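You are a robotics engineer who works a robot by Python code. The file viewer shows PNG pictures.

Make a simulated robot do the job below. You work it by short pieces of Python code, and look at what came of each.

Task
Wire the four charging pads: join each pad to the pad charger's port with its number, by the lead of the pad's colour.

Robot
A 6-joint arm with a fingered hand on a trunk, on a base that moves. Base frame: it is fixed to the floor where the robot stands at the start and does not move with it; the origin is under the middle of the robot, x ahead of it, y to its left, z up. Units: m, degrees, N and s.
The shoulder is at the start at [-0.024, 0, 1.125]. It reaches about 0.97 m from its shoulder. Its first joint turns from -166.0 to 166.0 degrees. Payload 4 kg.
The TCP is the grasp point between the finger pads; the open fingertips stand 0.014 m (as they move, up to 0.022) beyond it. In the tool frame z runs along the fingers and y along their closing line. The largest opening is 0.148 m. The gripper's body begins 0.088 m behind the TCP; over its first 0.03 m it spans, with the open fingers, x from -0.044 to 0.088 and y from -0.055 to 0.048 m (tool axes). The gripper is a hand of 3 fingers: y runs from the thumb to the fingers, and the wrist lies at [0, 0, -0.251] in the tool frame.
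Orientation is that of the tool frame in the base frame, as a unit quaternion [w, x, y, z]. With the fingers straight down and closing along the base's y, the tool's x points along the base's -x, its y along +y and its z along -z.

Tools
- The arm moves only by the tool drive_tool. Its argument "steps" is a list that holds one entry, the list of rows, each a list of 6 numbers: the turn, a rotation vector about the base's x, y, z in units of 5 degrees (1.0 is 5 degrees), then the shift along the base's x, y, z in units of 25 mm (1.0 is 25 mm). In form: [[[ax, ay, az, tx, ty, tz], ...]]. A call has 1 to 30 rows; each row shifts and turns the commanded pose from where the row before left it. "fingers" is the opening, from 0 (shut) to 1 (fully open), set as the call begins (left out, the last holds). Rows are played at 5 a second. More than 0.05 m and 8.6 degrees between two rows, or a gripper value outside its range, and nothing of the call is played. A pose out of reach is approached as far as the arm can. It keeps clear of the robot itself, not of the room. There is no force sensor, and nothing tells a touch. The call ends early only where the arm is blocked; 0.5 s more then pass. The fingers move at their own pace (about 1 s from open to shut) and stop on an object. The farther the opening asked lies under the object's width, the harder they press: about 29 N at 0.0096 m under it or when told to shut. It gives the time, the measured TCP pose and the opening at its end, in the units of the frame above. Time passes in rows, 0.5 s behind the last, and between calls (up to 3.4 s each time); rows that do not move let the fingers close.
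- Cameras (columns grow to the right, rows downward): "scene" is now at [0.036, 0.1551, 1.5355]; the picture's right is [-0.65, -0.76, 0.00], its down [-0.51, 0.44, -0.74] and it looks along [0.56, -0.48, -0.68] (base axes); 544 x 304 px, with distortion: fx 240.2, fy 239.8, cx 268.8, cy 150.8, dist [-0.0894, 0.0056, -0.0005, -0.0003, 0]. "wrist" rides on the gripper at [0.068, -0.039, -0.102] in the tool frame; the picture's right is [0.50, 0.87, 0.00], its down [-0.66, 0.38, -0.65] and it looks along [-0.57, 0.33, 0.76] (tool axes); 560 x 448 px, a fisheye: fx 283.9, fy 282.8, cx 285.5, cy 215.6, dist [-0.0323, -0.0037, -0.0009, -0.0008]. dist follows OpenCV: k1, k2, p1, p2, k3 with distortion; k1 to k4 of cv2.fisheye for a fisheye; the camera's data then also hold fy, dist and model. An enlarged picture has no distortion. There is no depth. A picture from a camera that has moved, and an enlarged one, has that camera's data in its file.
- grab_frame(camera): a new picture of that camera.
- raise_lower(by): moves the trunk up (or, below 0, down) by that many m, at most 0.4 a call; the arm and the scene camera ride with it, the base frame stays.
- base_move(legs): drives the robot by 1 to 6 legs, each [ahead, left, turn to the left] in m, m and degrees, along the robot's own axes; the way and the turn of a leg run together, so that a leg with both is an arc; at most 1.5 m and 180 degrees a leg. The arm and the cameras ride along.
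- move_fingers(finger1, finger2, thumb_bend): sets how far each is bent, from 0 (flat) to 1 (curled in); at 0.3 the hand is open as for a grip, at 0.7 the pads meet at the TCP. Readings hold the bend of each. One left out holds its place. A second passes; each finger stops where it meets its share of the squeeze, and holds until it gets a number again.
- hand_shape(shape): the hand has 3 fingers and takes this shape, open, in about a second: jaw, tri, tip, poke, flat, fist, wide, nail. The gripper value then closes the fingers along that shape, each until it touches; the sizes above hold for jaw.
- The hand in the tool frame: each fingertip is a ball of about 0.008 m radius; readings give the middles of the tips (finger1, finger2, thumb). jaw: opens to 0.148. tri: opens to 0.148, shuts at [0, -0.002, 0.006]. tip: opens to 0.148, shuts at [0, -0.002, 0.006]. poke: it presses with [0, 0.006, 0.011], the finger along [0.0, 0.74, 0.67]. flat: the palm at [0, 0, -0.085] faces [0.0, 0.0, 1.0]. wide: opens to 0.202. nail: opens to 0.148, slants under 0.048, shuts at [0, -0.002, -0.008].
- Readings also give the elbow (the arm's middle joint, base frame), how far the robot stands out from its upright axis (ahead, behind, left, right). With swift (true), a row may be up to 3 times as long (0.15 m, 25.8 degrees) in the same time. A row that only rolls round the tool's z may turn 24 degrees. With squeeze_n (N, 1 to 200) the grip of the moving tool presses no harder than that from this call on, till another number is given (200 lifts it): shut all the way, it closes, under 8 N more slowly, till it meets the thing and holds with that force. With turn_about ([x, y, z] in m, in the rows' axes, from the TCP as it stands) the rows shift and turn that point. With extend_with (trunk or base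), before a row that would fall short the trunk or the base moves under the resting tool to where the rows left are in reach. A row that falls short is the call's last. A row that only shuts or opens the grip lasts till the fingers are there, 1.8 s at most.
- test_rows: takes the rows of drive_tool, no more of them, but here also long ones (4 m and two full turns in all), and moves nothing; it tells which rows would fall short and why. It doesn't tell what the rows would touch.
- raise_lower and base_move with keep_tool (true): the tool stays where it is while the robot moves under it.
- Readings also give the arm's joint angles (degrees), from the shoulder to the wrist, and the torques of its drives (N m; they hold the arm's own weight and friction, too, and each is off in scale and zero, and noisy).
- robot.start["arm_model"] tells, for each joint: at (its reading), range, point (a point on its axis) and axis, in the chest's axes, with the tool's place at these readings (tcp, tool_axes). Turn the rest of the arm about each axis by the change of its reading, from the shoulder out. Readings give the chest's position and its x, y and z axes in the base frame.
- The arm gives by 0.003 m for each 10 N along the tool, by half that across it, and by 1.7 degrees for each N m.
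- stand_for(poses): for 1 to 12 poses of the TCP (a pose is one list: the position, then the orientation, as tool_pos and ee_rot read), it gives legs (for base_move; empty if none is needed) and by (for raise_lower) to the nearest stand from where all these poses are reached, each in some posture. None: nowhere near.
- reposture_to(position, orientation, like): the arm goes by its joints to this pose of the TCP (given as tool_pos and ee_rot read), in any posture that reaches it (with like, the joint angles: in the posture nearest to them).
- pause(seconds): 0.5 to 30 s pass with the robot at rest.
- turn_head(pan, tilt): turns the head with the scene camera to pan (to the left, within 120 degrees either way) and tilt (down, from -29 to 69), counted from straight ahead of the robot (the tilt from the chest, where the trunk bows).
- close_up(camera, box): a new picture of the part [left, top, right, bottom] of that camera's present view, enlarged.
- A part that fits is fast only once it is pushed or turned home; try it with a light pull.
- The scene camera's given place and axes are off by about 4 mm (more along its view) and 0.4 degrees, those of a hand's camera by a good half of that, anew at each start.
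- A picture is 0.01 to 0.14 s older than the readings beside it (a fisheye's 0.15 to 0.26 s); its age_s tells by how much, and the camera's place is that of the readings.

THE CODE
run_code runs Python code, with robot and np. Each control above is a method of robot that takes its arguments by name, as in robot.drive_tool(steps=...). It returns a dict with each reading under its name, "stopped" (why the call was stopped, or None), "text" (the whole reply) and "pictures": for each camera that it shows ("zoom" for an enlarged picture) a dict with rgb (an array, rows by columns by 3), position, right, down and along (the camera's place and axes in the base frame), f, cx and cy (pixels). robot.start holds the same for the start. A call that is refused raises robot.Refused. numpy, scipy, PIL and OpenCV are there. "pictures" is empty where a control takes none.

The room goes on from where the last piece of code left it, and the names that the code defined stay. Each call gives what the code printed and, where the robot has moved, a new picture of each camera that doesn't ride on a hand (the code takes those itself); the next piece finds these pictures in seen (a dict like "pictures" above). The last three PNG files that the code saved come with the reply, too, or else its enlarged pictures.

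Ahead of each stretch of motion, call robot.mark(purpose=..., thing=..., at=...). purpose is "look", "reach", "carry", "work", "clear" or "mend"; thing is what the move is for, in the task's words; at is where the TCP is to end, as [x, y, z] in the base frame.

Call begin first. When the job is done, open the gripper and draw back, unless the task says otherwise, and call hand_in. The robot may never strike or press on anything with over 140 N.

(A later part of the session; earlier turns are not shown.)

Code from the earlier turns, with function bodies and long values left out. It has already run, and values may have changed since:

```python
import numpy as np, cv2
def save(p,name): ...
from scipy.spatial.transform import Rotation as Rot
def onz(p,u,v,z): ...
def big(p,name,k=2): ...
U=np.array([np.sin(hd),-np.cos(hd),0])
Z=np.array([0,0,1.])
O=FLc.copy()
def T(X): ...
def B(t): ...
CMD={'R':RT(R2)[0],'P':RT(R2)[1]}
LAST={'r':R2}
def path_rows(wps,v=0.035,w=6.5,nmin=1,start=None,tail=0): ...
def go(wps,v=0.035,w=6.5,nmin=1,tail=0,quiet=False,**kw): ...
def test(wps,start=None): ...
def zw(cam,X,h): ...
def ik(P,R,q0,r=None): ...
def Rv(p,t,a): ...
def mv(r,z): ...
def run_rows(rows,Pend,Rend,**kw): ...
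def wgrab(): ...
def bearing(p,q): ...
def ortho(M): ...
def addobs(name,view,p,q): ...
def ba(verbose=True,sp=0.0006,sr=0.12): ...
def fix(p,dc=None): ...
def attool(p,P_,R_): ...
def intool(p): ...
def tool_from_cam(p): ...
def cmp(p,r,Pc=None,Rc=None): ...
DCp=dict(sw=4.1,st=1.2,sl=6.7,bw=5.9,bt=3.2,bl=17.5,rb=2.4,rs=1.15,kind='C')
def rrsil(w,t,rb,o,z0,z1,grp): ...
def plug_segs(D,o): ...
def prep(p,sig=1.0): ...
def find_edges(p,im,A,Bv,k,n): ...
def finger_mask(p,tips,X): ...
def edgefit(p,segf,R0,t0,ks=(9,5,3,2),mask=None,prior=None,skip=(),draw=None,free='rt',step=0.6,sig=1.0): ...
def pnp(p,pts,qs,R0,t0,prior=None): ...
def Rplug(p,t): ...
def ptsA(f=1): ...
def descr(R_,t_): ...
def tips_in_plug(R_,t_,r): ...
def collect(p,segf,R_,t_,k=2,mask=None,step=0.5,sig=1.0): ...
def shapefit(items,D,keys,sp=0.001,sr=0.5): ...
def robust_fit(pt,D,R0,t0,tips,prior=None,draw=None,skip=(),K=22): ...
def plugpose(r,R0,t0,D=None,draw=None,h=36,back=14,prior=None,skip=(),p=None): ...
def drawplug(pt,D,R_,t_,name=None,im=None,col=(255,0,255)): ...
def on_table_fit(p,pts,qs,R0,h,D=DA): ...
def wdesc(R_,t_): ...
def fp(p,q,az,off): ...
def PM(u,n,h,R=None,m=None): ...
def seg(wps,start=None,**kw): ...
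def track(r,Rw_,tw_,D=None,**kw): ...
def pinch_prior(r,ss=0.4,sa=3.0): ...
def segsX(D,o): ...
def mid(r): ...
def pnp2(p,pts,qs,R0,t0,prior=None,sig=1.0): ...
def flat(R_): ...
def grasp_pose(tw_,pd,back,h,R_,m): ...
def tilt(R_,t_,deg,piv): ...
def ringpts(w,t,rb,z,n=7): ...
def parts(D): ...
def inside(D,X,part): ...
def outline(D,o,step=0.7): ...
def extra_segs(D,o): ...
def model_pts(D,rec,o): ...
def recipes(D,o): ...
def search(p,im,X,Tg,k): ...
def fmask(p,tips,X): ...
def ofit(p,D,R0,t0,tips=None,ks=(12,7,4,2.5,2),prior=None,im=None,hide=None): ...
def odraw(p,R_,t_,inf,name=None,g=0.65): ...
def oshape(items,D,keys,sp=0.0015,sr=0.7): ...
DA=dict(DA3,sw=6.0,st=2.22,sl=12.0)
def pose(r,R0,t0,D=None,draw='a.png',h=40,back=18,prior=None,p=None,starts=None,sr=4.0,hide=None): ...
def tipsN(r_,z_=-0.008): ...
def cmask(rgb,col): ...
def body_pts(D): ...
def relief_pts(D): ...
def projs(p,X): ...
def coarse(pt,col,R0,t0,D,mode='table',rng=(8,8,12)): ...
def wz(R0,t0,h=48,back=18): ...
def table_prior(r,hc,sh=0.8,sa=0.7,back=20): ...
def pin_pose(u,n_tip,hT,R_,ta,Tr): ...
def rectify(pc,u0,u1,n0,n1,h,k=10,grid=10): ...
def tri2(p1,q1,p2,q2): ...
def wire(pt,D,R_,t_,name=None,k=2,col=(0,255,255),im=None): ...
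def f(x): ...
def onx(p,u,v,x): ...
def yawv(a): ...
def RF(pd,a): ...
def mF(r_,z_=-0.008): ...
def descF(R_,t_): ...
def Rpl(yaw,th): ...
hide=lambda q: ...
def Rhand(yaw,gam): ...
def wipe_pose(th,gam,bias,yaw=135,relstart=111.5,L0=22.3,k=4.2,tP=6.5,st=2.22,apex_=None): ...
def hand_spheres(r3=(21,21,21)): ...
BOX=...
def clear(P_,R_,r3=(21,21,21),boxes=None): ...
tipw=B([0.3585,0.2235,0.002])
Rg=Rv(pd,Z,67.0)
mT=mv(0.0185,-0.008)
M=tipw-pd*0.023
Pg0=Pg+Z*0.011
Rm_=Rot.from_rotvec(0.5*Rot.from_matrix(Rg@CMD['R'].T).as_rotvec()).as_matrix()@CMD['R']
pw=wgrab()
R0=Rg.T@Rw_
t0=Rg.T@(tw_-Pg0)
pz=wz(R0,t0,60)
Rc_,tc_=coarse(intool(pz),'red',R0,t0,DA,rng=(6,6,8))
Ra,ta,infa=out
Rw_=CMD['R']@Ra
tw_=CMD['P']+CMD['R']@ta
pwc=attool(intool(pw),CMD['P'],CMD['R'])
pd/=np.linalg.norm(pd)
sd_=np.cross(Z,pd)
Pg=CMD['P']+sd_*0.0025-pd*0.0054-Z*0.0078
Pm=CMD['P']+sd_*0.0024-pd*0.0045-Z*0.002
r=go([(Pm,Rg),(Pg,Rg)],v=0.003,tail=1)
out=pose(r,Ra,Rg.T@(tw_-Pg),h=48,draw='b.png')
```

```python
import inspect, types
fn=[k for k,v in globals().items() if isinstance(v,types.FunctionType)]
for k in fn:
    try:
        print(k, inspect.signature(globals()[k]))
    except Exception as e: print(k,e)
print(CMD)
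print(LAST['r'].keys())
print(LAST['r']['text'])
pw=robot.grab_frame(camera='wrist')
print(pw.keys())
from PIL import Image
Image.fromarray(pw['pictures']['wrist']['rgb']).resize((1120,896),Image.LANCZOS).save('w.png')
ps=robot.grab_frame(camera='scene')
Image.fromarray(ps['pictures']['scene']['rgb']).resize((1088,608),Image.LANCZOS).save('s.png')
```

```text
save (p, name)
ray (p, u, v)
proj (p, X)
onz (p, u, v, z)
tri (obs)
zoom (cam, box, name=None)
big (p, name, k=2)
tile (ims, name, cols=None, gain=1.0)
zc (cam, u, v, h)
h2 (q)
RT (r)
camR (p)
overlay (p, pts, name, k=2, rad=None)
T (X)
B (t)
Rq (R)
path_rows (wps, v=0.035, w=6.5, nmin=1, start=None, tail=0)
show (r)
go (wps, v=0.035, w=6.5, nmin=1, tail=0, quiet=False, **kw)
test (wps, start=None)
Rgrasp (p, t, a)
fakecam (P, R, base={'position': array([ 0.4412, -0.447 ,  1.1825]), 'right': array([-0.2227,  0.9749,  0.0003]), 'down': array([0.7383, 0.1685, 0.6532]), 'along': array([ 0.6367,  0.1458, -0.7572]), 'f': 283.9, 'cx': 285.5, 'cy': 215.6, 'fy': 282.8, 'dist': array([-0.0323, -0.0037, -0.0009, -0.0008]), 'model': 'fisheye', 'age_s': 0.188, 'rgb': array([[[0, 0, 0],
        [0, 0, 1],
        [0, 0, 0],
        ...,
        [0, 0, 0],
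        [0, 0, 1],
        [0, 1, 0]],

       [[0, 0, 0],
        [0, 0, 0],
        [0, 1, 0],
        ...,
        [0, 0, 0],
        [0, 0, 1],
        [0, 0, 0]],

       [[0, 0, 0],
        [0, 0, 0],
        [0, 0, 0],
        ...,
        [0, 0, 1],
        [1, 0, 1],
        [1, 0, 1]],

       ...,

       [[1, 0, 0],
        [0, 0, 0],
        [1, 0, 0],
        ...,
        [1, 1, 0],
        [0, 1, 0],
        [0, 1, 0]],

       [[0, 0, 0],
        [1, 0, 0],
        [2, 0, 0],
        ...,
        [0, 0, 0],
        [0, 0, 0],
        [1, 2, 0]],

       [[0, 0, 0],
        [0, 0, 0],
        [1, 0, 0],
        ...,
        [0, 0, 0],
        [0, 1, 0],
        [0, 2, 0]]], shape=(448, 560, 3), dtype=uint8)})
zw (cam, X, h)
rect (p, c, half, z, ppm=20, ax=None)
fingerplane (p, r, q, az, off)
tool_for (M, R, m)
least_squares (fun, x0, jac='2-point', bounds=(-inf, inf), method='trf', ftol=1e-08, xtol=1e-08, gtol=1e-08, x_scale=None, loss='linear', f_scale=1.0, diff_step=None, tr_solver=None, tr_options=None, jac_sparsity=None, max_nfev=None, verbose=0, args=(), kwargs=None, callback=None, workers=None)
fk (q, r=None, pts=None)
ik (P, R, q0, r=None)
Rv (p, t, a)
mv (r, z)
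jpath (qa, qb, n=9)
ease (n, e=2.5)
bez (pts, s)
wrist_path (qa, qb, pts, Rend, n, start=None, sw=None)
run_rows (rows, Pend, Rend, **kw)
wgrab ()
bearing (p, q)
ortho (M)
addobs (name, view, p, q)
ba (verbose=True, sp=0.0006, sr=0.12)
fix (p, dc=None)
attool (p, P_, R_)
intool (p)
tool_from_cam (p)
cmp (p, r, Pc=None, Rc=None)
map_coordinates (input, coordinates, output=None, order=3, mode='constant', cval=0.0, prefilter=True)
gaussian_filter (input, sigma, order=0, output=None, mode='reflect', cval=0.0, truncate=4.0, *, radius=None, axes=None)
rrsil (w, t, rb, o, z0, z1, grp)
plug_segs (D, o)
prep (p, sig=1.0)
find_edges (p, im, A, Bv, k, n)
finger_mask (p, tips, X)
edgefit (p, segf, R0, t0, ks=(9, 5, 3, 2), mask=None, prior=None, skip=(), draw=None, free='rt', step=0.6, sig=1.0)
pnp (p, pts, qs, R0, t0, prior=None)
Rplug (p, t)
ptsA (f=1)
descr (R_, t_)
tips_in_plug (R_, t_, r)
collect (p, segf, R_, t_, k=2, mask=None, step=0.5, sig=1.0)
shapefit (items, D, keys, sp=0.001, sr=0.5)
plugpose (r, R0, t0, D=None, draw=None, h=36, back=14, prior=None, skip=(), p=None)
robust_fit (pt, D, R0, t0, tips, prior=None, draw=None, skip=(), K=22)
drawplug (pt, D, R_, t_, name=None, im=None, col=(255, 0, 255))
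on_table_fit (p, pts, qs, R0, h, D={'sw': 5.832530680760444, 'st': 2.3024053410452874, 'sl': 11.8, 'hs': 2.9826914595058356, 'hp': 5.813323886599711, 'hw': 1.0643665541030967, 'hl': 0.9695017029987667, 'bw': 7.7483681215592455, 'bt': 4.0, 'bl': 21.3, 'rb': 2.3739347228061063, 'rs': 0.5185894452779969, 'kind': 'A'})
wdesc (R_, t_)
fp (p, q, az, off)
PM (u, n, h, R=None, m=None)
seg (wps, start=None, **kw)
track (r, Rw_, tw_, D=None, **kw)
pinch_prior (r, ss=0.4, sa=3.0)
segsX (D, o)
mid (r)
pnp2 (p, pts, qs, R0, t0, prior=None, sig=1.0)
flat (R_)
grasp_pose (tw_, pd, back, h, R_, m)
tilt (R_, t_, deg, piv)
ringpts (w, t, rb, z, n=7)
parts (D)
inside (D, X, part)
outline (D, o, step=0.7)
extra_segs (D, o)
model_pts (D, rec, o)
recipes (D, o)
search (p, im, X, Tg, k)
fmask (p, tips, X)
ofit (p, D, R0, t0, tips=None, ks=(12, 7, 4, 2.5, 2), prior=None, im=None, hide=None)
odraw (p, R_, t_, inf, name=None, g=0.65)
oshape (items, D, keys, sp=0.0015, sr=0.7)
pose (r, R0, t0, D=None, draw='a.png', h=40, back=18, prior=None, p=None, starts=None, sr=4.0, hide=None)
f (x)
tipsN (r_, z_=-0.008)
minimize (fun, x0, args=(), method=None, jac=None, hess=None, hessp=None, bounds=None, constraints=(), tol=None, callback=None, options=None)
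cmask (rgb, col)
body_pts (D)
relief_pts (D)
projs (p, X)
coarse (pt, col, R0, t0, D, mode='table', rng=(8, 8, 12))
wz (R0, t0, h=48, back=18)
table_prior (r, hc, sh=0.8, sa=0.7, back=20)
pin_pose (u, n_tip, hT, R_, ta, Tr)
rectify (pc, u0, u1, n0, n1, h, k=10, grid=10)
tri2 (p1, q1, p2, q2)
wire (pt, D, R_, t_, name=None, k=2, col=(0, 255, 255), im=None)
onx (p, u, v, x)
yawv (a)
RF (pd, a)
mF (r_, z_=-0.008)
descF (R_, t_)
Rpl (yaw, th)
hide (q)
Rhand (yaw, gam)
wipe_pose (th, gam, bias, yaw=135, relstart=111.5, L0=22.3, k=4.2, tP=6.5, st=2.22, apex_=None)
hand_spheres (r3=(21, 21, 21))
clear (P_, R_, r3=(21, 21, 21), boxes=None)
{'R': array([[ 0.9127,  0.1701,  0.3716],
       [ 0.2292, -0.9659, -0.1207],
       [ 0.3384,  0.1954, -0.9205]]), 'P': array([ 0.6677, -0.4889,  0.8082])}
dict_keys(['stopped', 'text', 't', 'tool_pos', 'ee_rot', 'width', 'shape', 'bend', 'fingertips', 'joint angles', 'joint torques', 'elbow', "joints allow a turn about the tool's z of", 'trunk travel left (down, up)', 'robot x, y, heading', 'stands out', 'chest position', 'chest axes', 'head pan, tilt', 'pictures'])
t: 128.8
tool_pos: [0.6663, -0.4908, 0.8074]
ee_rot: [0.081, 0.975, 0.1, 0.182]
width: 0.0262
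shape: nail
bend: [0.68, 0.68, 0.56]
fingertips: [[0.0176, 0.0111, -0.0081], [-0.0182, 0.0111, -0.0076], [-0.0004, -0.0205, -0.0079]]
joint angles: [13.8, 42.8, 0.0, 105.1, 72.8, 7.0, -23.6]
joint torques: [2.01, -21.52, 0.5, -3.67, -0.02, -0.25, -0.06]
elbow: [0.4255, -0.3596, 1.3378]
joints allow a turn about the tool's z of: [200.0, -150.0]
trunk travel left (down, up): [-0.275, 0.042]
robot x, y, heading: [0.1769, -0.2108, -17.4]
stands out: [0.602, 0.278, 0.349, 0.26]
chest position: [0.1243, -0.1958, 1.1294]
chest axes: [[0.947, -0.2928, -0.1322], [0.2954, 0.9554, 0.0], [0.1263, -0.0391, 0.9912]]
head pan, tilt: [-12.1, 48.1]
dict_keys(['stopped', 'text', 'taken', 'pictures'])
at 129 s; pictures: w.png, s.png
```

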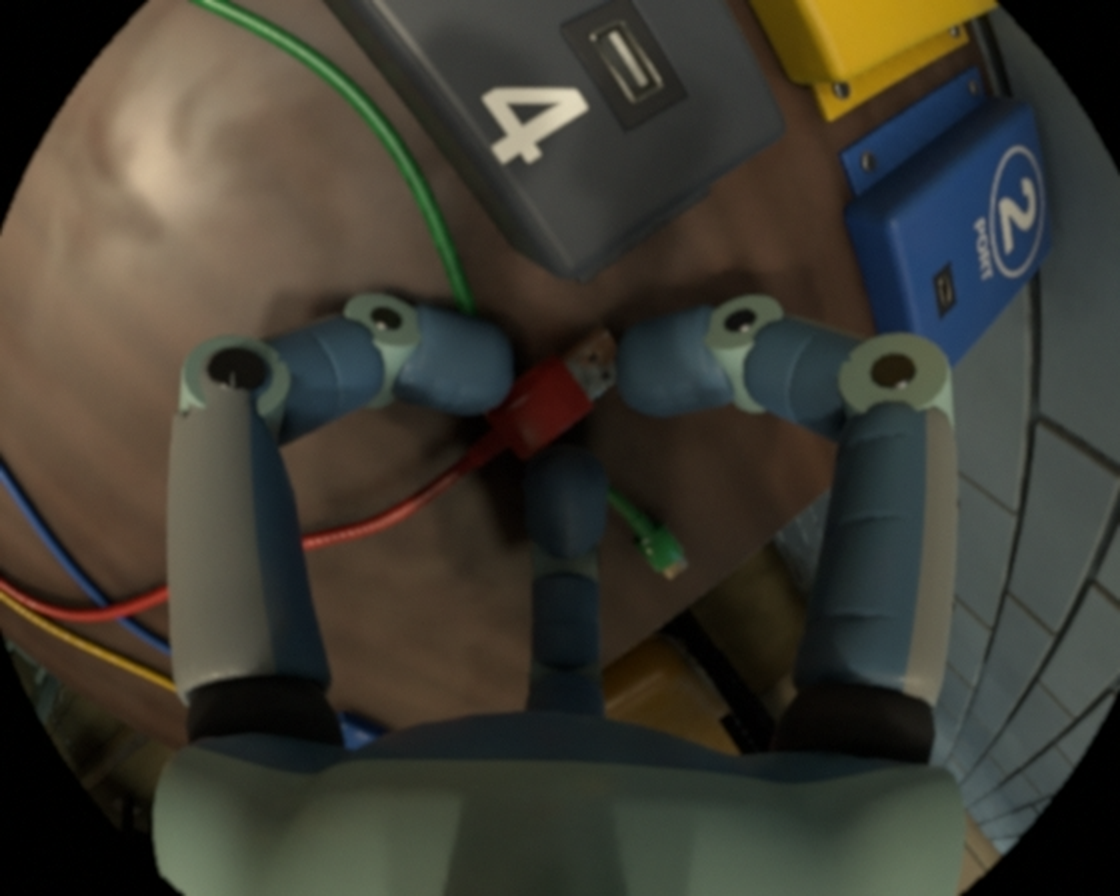

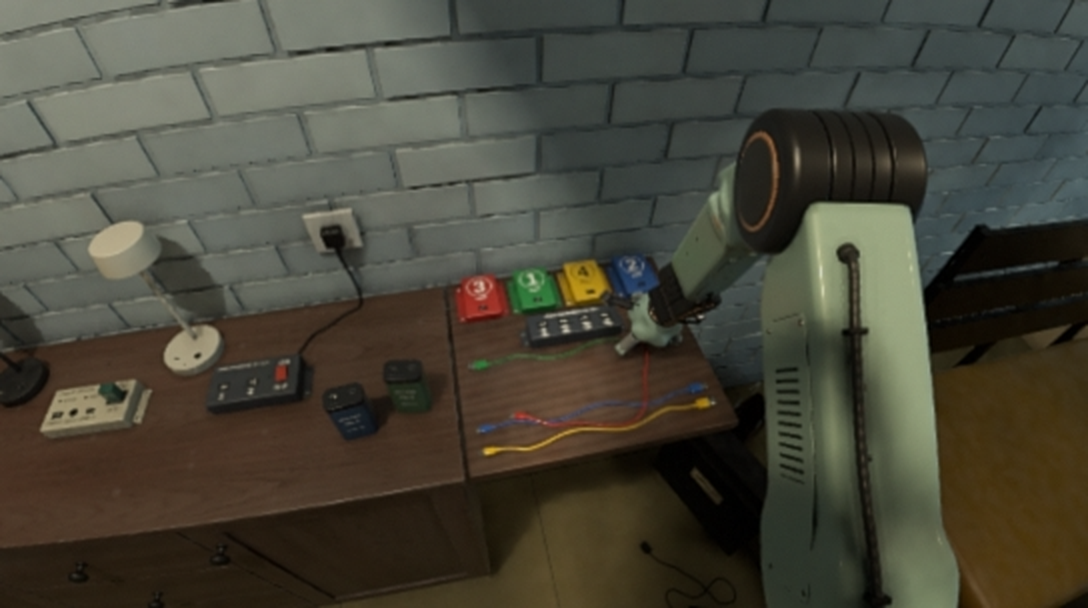

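```python
print(DA, DCp)
print(Rg,Pg,T(Pg))
R_,t_,inf=out
print(R_,t_)
print(mv(0.0213,-0.008), tipsN(0.0213))
```

```text
{'sw': 6.0, 'st': 2.22, 'sl': 12.0, 'hs': 2.9990368281307207, 'hp': 5.793738958993131, 'hw': 1.0643665541030967, 'hl': 0.9695017029987667, 'bw': 7.745063275106966, 'bt': 3.9272667507234074, 'bl': 20.86692257185543, 'rb': 2.220339538446236, 'rs': 0.5185894452779969, 'kind': 'A', 'cf': 0.476385242787642, 'cr': 0.9157013387294047, 'r0': 2.6499102860514836, 'r1': 2.233053011600175, 'rl': 9.0} {'sw': 4.1, 'st': 1.2, 'sl': 6.7, 'bw': 5.9, 'bt': 3.2, 'bl': 17.5, 'rb': 2.4, 'rs': 1.15, 'kind': 'C'}
[[ 0.9127  0.1701  0.3716]
 [ 0.2292 -0.9659 -0.1207]
 [ 0.3384  0.1954 -0.9205]] [ 0.6677 -0.4889  0.8082] [0.3557 0.2068 0.0085]
[[ 0.5052  0.3638  0.7826]
 [-0.863   0.2219  0.4539]
 [-0.0085 -0.9047  0.426 ]] [0.0113 0.0066 0.0081]
[-0.0092 -0.0053 -0.008 ] [[ 0.0184  0.0106 -0.008 ]
 [-0.0184  0.0106 -0.008 ]
 [ 0.     -0.0213 -0.008 ]]
at 129 s; pictures: none, as the robot has not moved
```

```python
r=go([(CMD['P'],CMD['R'])],tail=6,fingers=0,squeeze_n=4.5)
R_,t_,inf=out
out1=pose(r,R_,t_,draw='a.png',h=48)
big(wgrab(),'w.png')
```

```text
t 130.8 tcp(T) [357.855  205.9994   7.9   ] err mm(T) [ 2.1612 -0.7942 -0.5502] rot err [-0.0209  0.0599 -0.2759] stopped None
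 bend [0.76, 0.71, 0.59] tips [[0.0032, 0.0027, -0.0081], [-0.0158, 0.0095, -0.0082], [0.0001, -0.0157, -0.0077]] 
 q [13.8, 42.7, 0.0, 105.1, 72.8, 7.0, -23.5] tau [2.27, -20.51, 0.0, -3.56, -0.05, -0.26, 0.0]
tip [  0.27 -11.13   9.08] slant 63.90 lean -1.81 roll -0.16 score 20/58 sd [0.59 0.26 0.85] [2.  2.  1.3]
 tips in plug [[0.0, 12.3, -13.9], [-15.0, 6.7, -26.1], [14.7, 6.7, -23.9]]
at 131 s; pictures: scene, a.png, w.png
```

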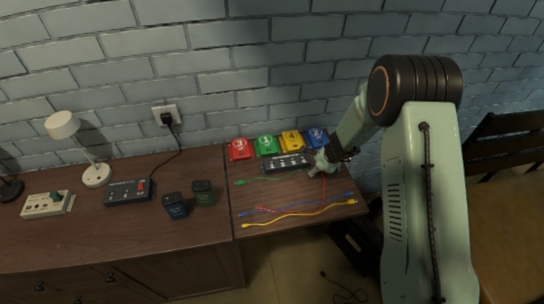

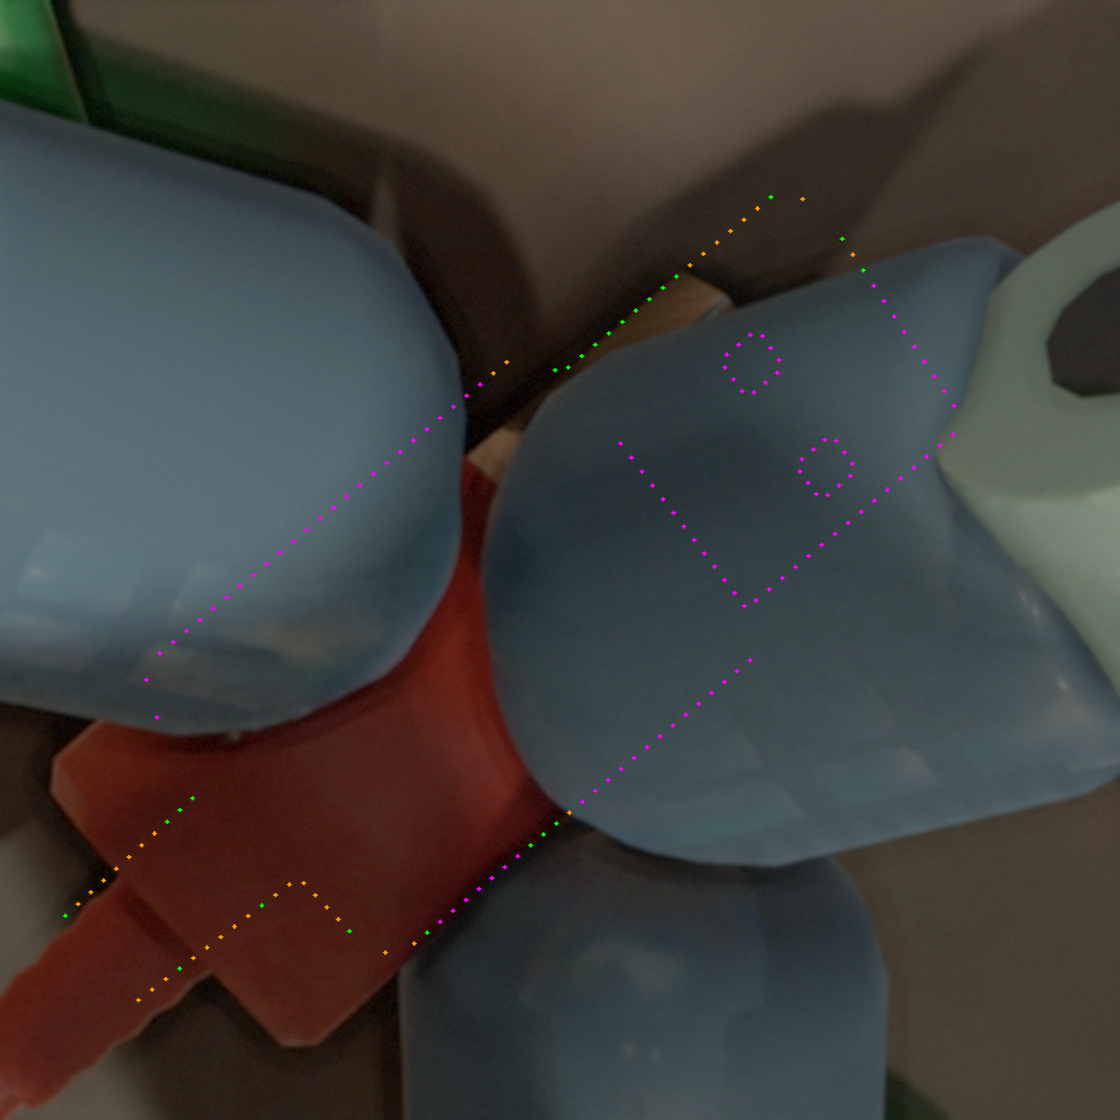

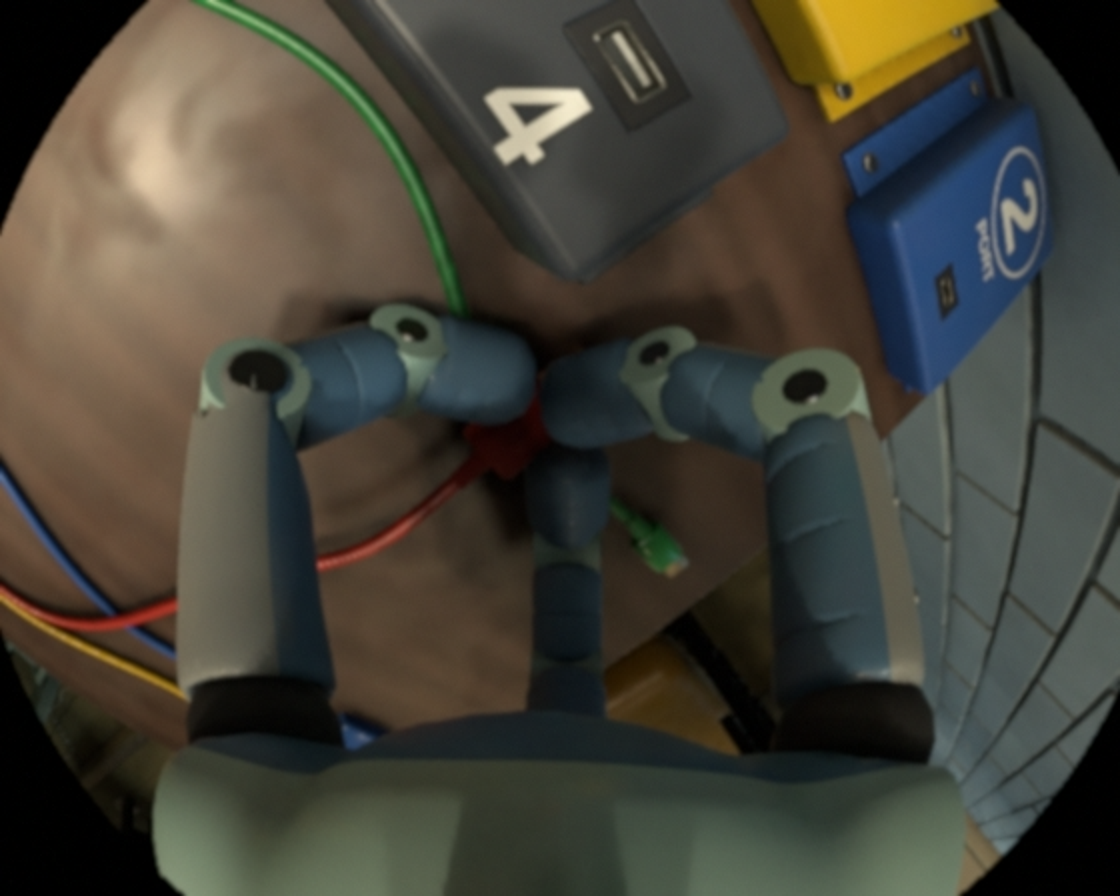

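```python
p=out1[2]['p']; pt=intool(p)
R_,t_,inf=out
best=None
for dp in [-3,-4.5,-6]:
  for th in [0,6,12]:
    R1,t1=tilt(R_,t_,th,t_-R_[:,2]*0.026) if th else (R_,t_)
    t1=t1+R1[:,2]*dp/1000
    o=pose(r,R1,t1,p=p,draw='a.png',sr=8)
    if best is None or o[2]['q']>best[2]['q']: best=o
wire(pt,DA,best[0],best[1],'a.png')
print(descr(best[0],best[1]),tips_in_plug(best[0],best[1],r).round(1))
z=zw('scene',CMD['P']+CMD['R']@(t_-R_[:,2]*0.025),20); save(z,'b.png')
```

```text
tip [ 0.42 -8.44  8.85] slant 52.47 lean 3.12 roll -10.75 score 30/71 sd [0.45 0.16 0.52] [1.  1.4 1. ]
 tips in plug [[1.0, 10.8, -13.7], [-16.2, 6.1, -23.3], [13.2, 0.8, -23.7]]
tip [-0.47 -9.77  7.06] slant 53.27 lean 3.29 roll -4.27 score 32/71 sd [0.45 0.16 0.53] [1.3 1.4 1.2]
 tips in plug [[-1.3, 8.9, -13.5], [-17.8, 2.4, -23.1], [11.9, 0.5, -23.6]]
tip [ 0.96 -8.31  9.07] slant 51.59 lean 4.16 roll -1.31 score 29/70 sd [0.39 0.15 0.47] [1.3 1.5 1.4]
 tips in plug [[-0.5, 10.9, -13.9], [-16.8, 3.2, -23.1], [13.0, 2.9, -24.0]]
tip [ 0.78 -6.13  7.48] slant 59.53 lean -0.52 roll -1.03 score 38/69 sd [0.45 0.14 0.53] [1.8 1.5 1.5]
 tips in plug [[0.4, 12.4, -9.6], [-15.0, 6.1, -21.1], [14.7, 5.8, -19.5]]
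tip [ 0.82 -6.09  7.55] slant 59.19 lean -0.34 roll -1.29 score 38/69 sd [0.44 0.14 0.52] [1.8 1.5 1.5]
 tips in plug [[0.4, 12.4, -9.7], [-15.0, 6.2, -21.1], [14.7, 5.7, -19.6]]
tip [-0.32 -7.17  5.91] slant 59.46 lean -0.47 roll -4.60 score 35/68 sd [0.44 0.14 0.53] [1.8 1.4 1.5]
 tips in plug [[-0.1, 10.6, -9.8], [-15.9, 5.3, -21.2], [13.8, 3.0, -19.7]]
tip [ 0.75 -6.18  7.42] slant 59.85 lean -0.67 roll -0.62 score 38/69 sd [0.47 0.15 0.56] [1.9 1.6 1.6]
 tips in plug [[0.3, 12.4, -9.6], [-15.1, 6.1, -21.1], [14.7, 5.9, -19.5]]
tip [ 0.82 -6.09  7.55] slant 59.19 lean -0.34 roll -1.28 score 38/69 sd [0.44 0.14 0.52] [1.8 1.5 1.5]
 tips in plug [[0.4, 12.4, -9.7], [-15.0, 6.2, -21.1], [14.7, 5.7, -19.6]]
tip [ 0.87 -6.03  7.65] slant 58.71 lean -0.10 roll -1.71 score 38/69 sd [0.45 0.14 0.52] [1.7 1.6 1.6]
 tips in plug [[0.5, 12.5, -9.8], [-15.0, 6.2, -21.0], [14.7, 5.5, -19.7]]
tip [ 0.78 -6.13  7.48] slant 59.53 lean -0.52 roll -1.03 [[  0.4  12.4  -9.6]
 [-15.    6.1 -21.1]
 [ 14.7   5.8 -19.5]]
at 131 s; pictures: a.png, b.png
```

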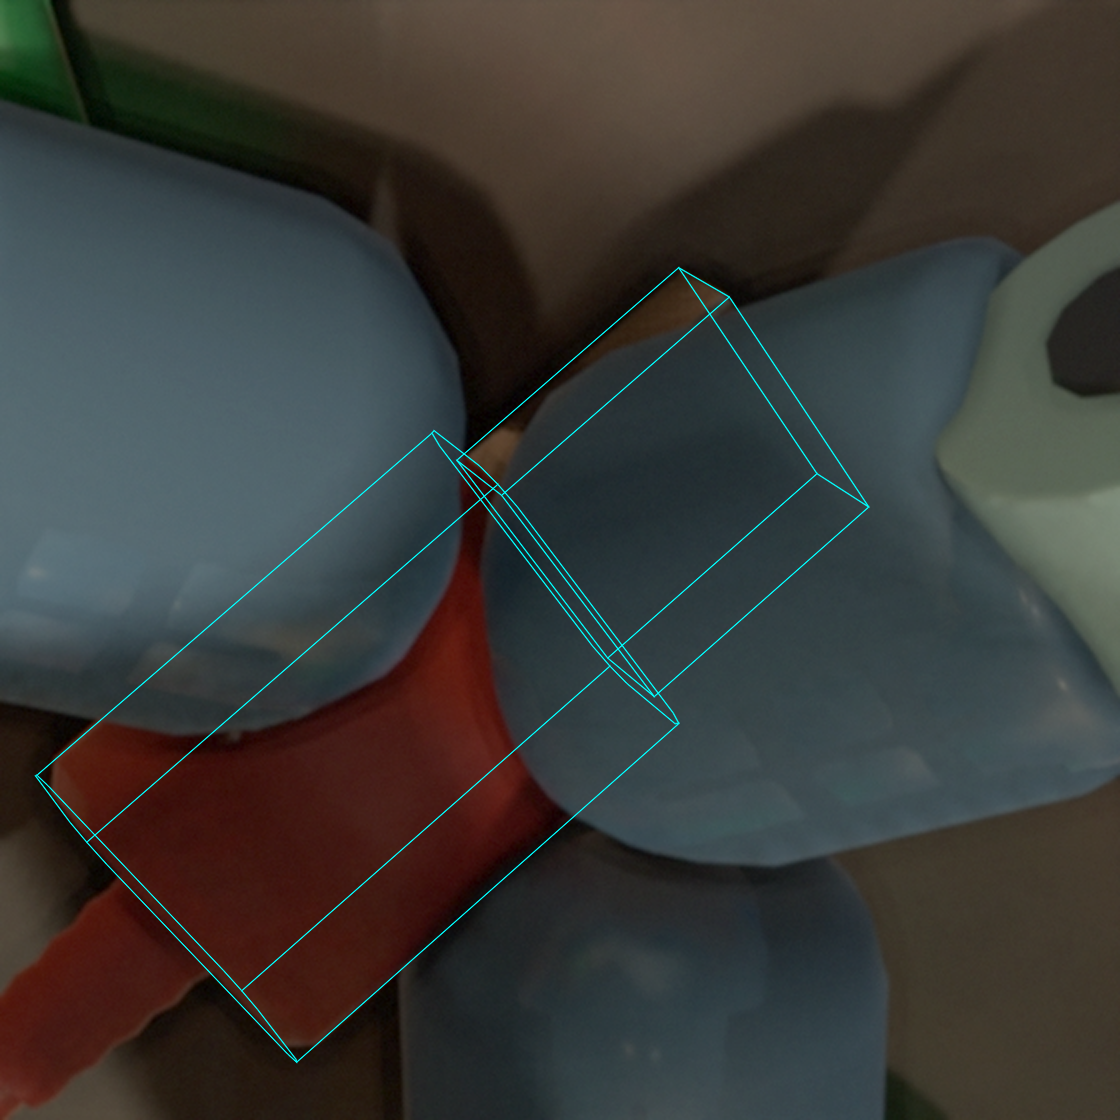

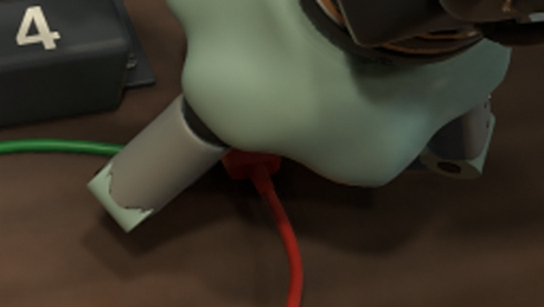

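```python
print(BOX)
Rp,tp=best[0],best[1]
tips=np.array(r['fingertips']); mH=(tips[1]+tips[2])/2
def RT_(yaw,gam): return Rv(yawv(yaw),Z,90+gam)
Rw=RT_(90,15)
edge=tp+Rp@np.array([0,0.00222,0])
Pw=B([0.2593,0.211,0.029])-Rw@edge
print(wdesc(Rw@Rp,Pw+Rw@tp), T(Pw+Rw@mH)*1000)
print(clear(Pw,Rw,(4,18,16)))
q0=np.array(r['joint angles'])
print(ik(Pw,Rw,q0))
```

```text
{'charger': ([153.5, 217, 0], [326.5, 269, 34.5], 3), 'pad3': ([42, 297, 0], [116, 385, 22.6], 3), 'pad1': ([149, 297, 0], [224, 385, 22.6], 3), 'pad4': ([258, 297, 0], [332, 385, 22.6], 3), 'pad2': ([366, 297, 0], [440, 385, 22.6], 3), 'wall': ([-1000, 410, -100], [2000, 600, 2000], 0)}
tip [259.26 209.42  27.44] axis [-0.009  0.701 -0.713] (yaw 90.7) top [0.018 0.713 0.701] [259.7173 199.4227  46.0969]
{'charger': (0.7, 5), 'table': 34.3}
(array([ 2. , 54.4,  0. , 67.4, -0.3, 65.6, 58. ]), 0.0)
at 131 s; pictures: none, as the robot has not moved
```

```python
def HP(u,n,h,yaw,gam,m=None):
    R_=RT_(yaw,gam); return (B(np.array([u,n,h])/1000)-R_@(mH if m is None else m),R_)
h0=T(CMD['P']+CMD['R']@mH)*1000; print(h0)
def rows_poses(rows,start=None):
    P_,R_=start or (CMD['P'],CMD['R']); o=[]
    for w_ in rows:
        R_=Rot.from_rotvec(np.radians(5*np.array(w_[:3]))).as_matrix()@R_; P_=P_+0.025*np.array(w_[3:]); o.append((P_,R_))
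    return o
wps=[(CMD['P']+Z*0.018,CMD['R']),HP(345,195,50,89,-17),HP(310,194,58,90,-2),HP(275,195,56,90,11),HP(259.7,198,48,90,15)]
rows=path_rows(wps,v=0.011,w=3.5,tail=3)
q=q0.copy()
for P_,R_ in rows_poses(rows):
    q,e=ik(P_,R_,q); print((T(P_+R_@mH)*1000).round(1),(T(P_+R_@tp)*1000).round(1),clear(P_,R_,(4,18,16)),q)
```

```text
[356.7456 195.9826  12.5063]
[356.7 196.   16.8] [356.6 215.3   8.3] {'table': 8.0} [ 13.7  42.2   0.  105.   66.7   7.2 -17.6]
[356.3 195.9  26.1] [356.2 215.3  17.5] {'table': 17.3} [ 13.7  41.1   0.  105.1  57.9   7.7  -8.8]
[353.1 195.7  36.2] [353.  214.7  27.1] {'table': 27.4} [ 13.2  39.9   0.  104.3  38.5   9.7  11.1]
[347.4 195.2  45.3] [347.2 213.8  35.2] {'table': 36.5} [ 12.3  39.2   0.  102.5  21.7  13.9  28.5]
[340.4 194.8  50.8] [340.2 212.8  39.6] {'table': 42.1} [ 11.4  39.1   0.  100.2  13.   18.9  37.9]
[332.5 194.6  52.9] [332.3 211.9  40.7] {'table': 44.2} [10.3 39.7  0.  97.5  8.  24.  43.4]
[324.6 194.3  54.7] [324.3 210.9  41.5] {'table': 46.1} [ 9.2 40.6  0.  94.6  5.  29.3 47. ]
[316.6 194.1  56.5] [316.2 209.9  42.4] {'table': 47.9} [ 8.2 41.6  0.  91.5  3.1 34.6 49.5]
[308.3 194.1  57.6] [307.8 209.   42.5] {'table': 49.0} [ 7.2 42.9  0.  88.2  1.7 40.  51.4]
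[299.3 194.3  57.4] [298.8 208.2  41.5] {'table': 48.5} [ 6.1 44.6  0.  84.6  0.8 45.2 53.2]
[290.1 194.5  56.9] [289.6 207.5  40.2] {'table': 47.2} [ 5.1 46.5  0.  80.9  0.2 50.5 54.6]
[280.9 194.8  56.3] [280.4 206.8  38.8] {'charger': (13.9, 1), 'table': 45.8} [ 4.1 48.6  0.  76.9 -0.1 55.8 55.8]
[271.6 195.8  53.8] [271.1 206.8  35.8] {'charger': (10.4, 5), 'table': 42.8} [ 3.1 50.8  0.  72.9 -0.3 60.5 56.9]
[263.4 197.3  50. ] [263.  207.6  31.5] {'charger': (5.1, 5), 'table': 38.4} [ 2.3 52.9  0.  69.5 -0.3 64.  57.7]
[259.7 198.   48. ] [259.2 208.   29.3] {'charger': (2.6, 5), 'table': 36.3} [ 2.  54.   0.  67.9 -0.3 65.5 58. ]
[259.7 198.   48. ] [259.2 208.   29.3] {'charger': (2.6, 5), 'table': 36.3} [ 2.  54.   0.  67.9 -0.3 65.5 58. ]
[259.7 198.   48. ] [259.2 208.   29.3] {'charger': (2.6, 5), 'table': 36.3} [ 2.  54.   0.  67.9 -0.3 65.5 58. ]
[259.7 198.   48. ] [259.2 208.   29.3] {'charger': (2.6, 5), 'table': 36.3} [ 2.  54.   0.  67.9 -0.3 65.5 58. ]
at 131 s; pictures: none, as the robot has not moved
```

```python
robot.mark(purpose='carry',thing='wide plug of the red lead',at=[float(x) for x in wps[-1][0]])
r=run_rows(rows,*wps[-1])
big(wgrab(),'w.png')
out2=pose(r,Rp,tp,draw='a.png',h=48,sr=8)
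wire(intool(out2[2]['p']),DA,out2[0],out2[1],'a.png')
z=zw('scene',CMD['P']+CMD['R']@(tp-Rp[:,2]*0.02),24); save(z,'b.png')
```

```text
t 134.5 tcp(T) [260.1298 201.7413  40.9   ] err mm(T) [ 1.6702 -2.265   2.7398] rot err [0.2838 0.1289 0.0719] stopped None
 bend [0.77, 0.71, 0.59] tips [[0.0008, 0.0011, -0.0097], [-0.0135, 0.0088, -0.0077], [0.0005, -0.0146, -0.0082]] 
 q [2.1, 53.2, 0.0, 69.2, -0.2, 64.8, 57.8] tau [2.04, -24.99, 0.17, -5.57, 0.06, 0.0, -0.12]
tip [ 1.54 -5.58  8.7 ] slant 65.36 lean -4.11 roll -6.90 score 13/54 sd [0.72 0.28 0.99] [2.2 2.3 1.6]
 tips in plug [[3.6, 14.6, -11.5], [-10.2, 10.8, -19.4], [16.8, 8.2, -17.3]]
at 135 s; pictures: scene, w.png, a.png, b.png
```

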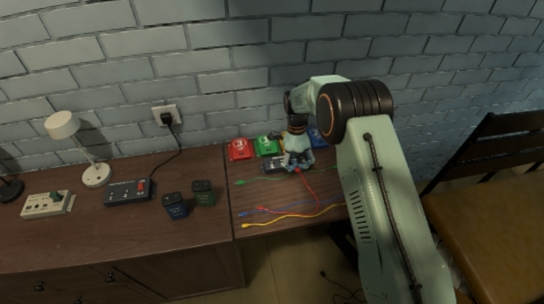

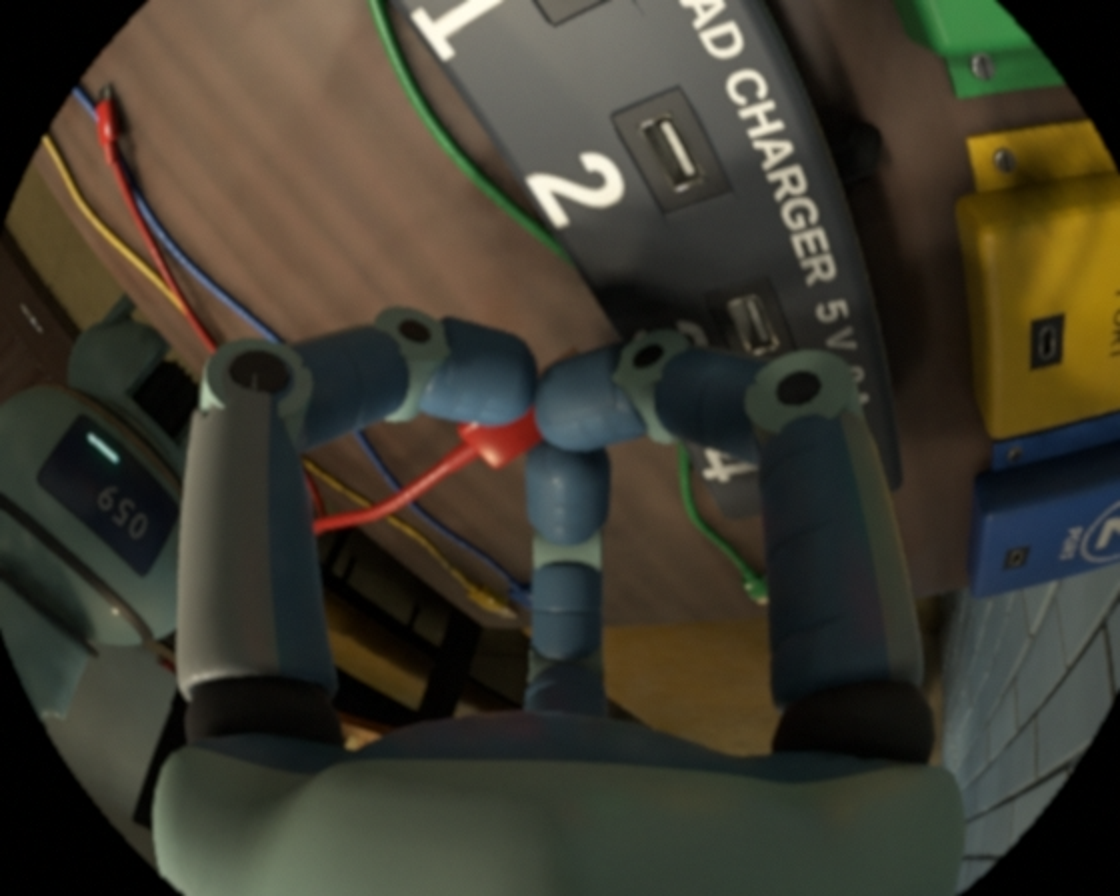

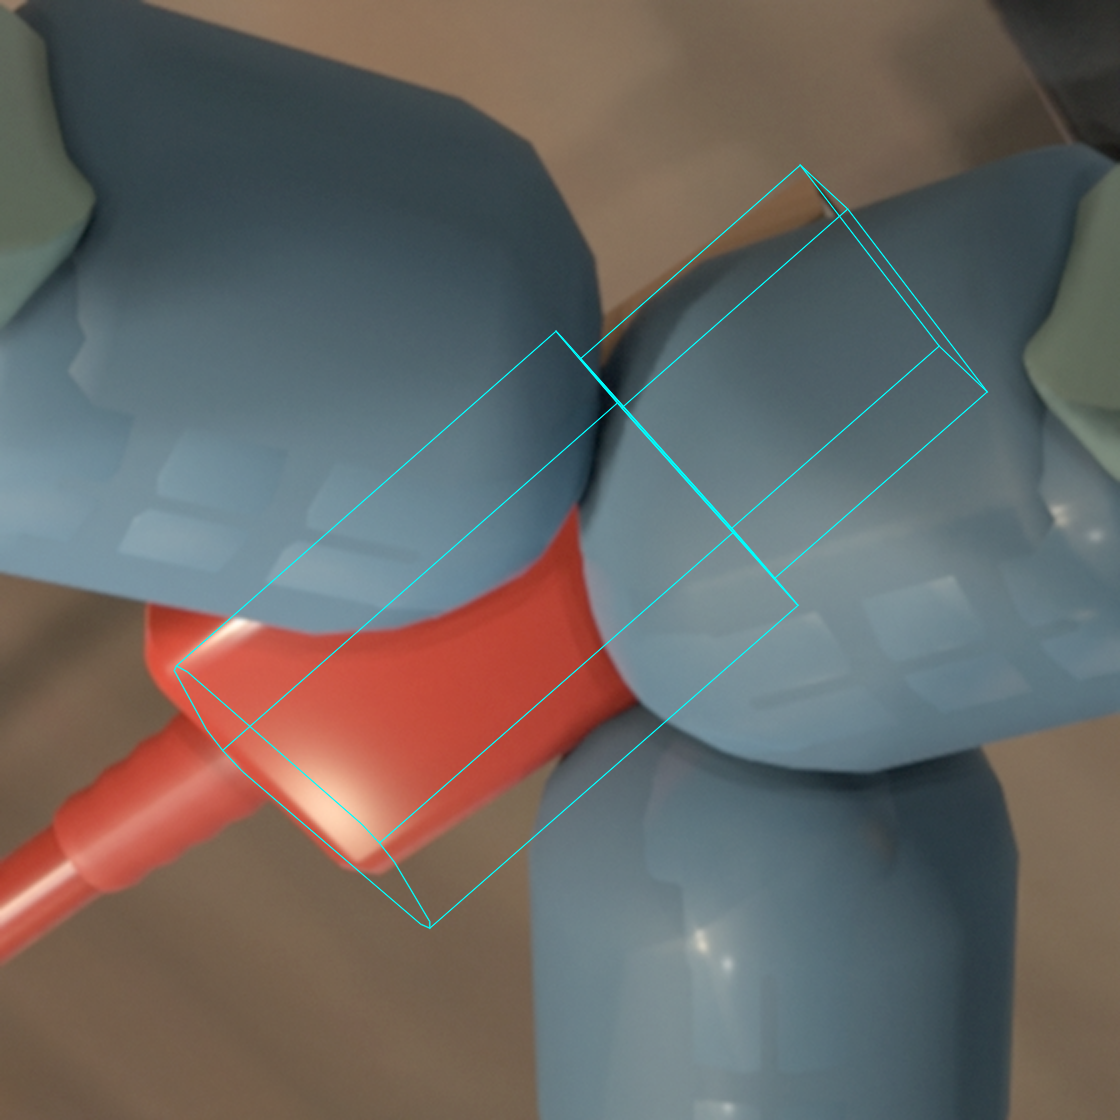

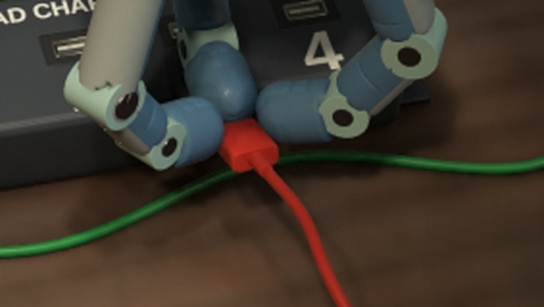

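```python
p=out2[2]['p']; pt=intool(p)
tips=np.array(r['fingertips'])
pts=[[ -6,-2.22,0],[-6,2.22,0],[-7.0,3.2,-32.6],[7.0,3.2,-32.6],[0,0,-41.9]]
print(Rp[:,0]@(tips[1]-tips[2]))
qs=np.array([[800,168],[830,213],[165,680],[370,872],[78,850]])/2
def prq(Rr,tt):
    X=(tips-tt)@Rr*1000
    return [(np.hypot(abs(X[i,0])-5.52,X[i,1]-1.71)-10.4)/0.25 for i in (1,2)]
R1,t1=pnp2(pt,pts,qs,Rp,tp,prior=prq,sig=3)
print(descr(R1,t1),tips_in_plug(R1,t1,r).round(1))
wire(pt,DA,R1,t1,'b.png')
o=pose(r,R1,t1,p=p,draw='a.png',sr=4,prior=prq)
wire(pt,DA,o[0],o[1],'c.png')
print(wdesc(CMD['R']@o[0],CMD['P']+CMD['R']@o[1]))
```

```text
-0.027270082178273588
pnp res [ 3.7  0.1 -3.9  2.7  0.2 -7.5  3.4  4.3 -1.2  3.3]
tip [ 2.09 -5.95  7.84] slant 47.68 lean 13.73 roll -48.20 [[  8.7  -4.9 -15.2]
 [ 13.1  10.8 -16.8]
 [ -4.1  -9.4 -23.3]]
tip [ 3.52 -3.94  9.6 ] slant 43.58 lean 18.30 roll -35.22 score 26/68 sd [0.24 0.09 0.27] [1.  1.1 1.4]
 tips in plug [[8.3, -8.0, -16.0], [15.8, 6.5, -15.8], [-5.0, -8.9, -24.5]]
tip [261.98 205.33  27.87] axis [ 0.314  0.454 -0.834] (yaw 55.3) top [ 0.548 -0.804 -0.232]
at 135 s; pictures: b.png, a.png, c.png
```

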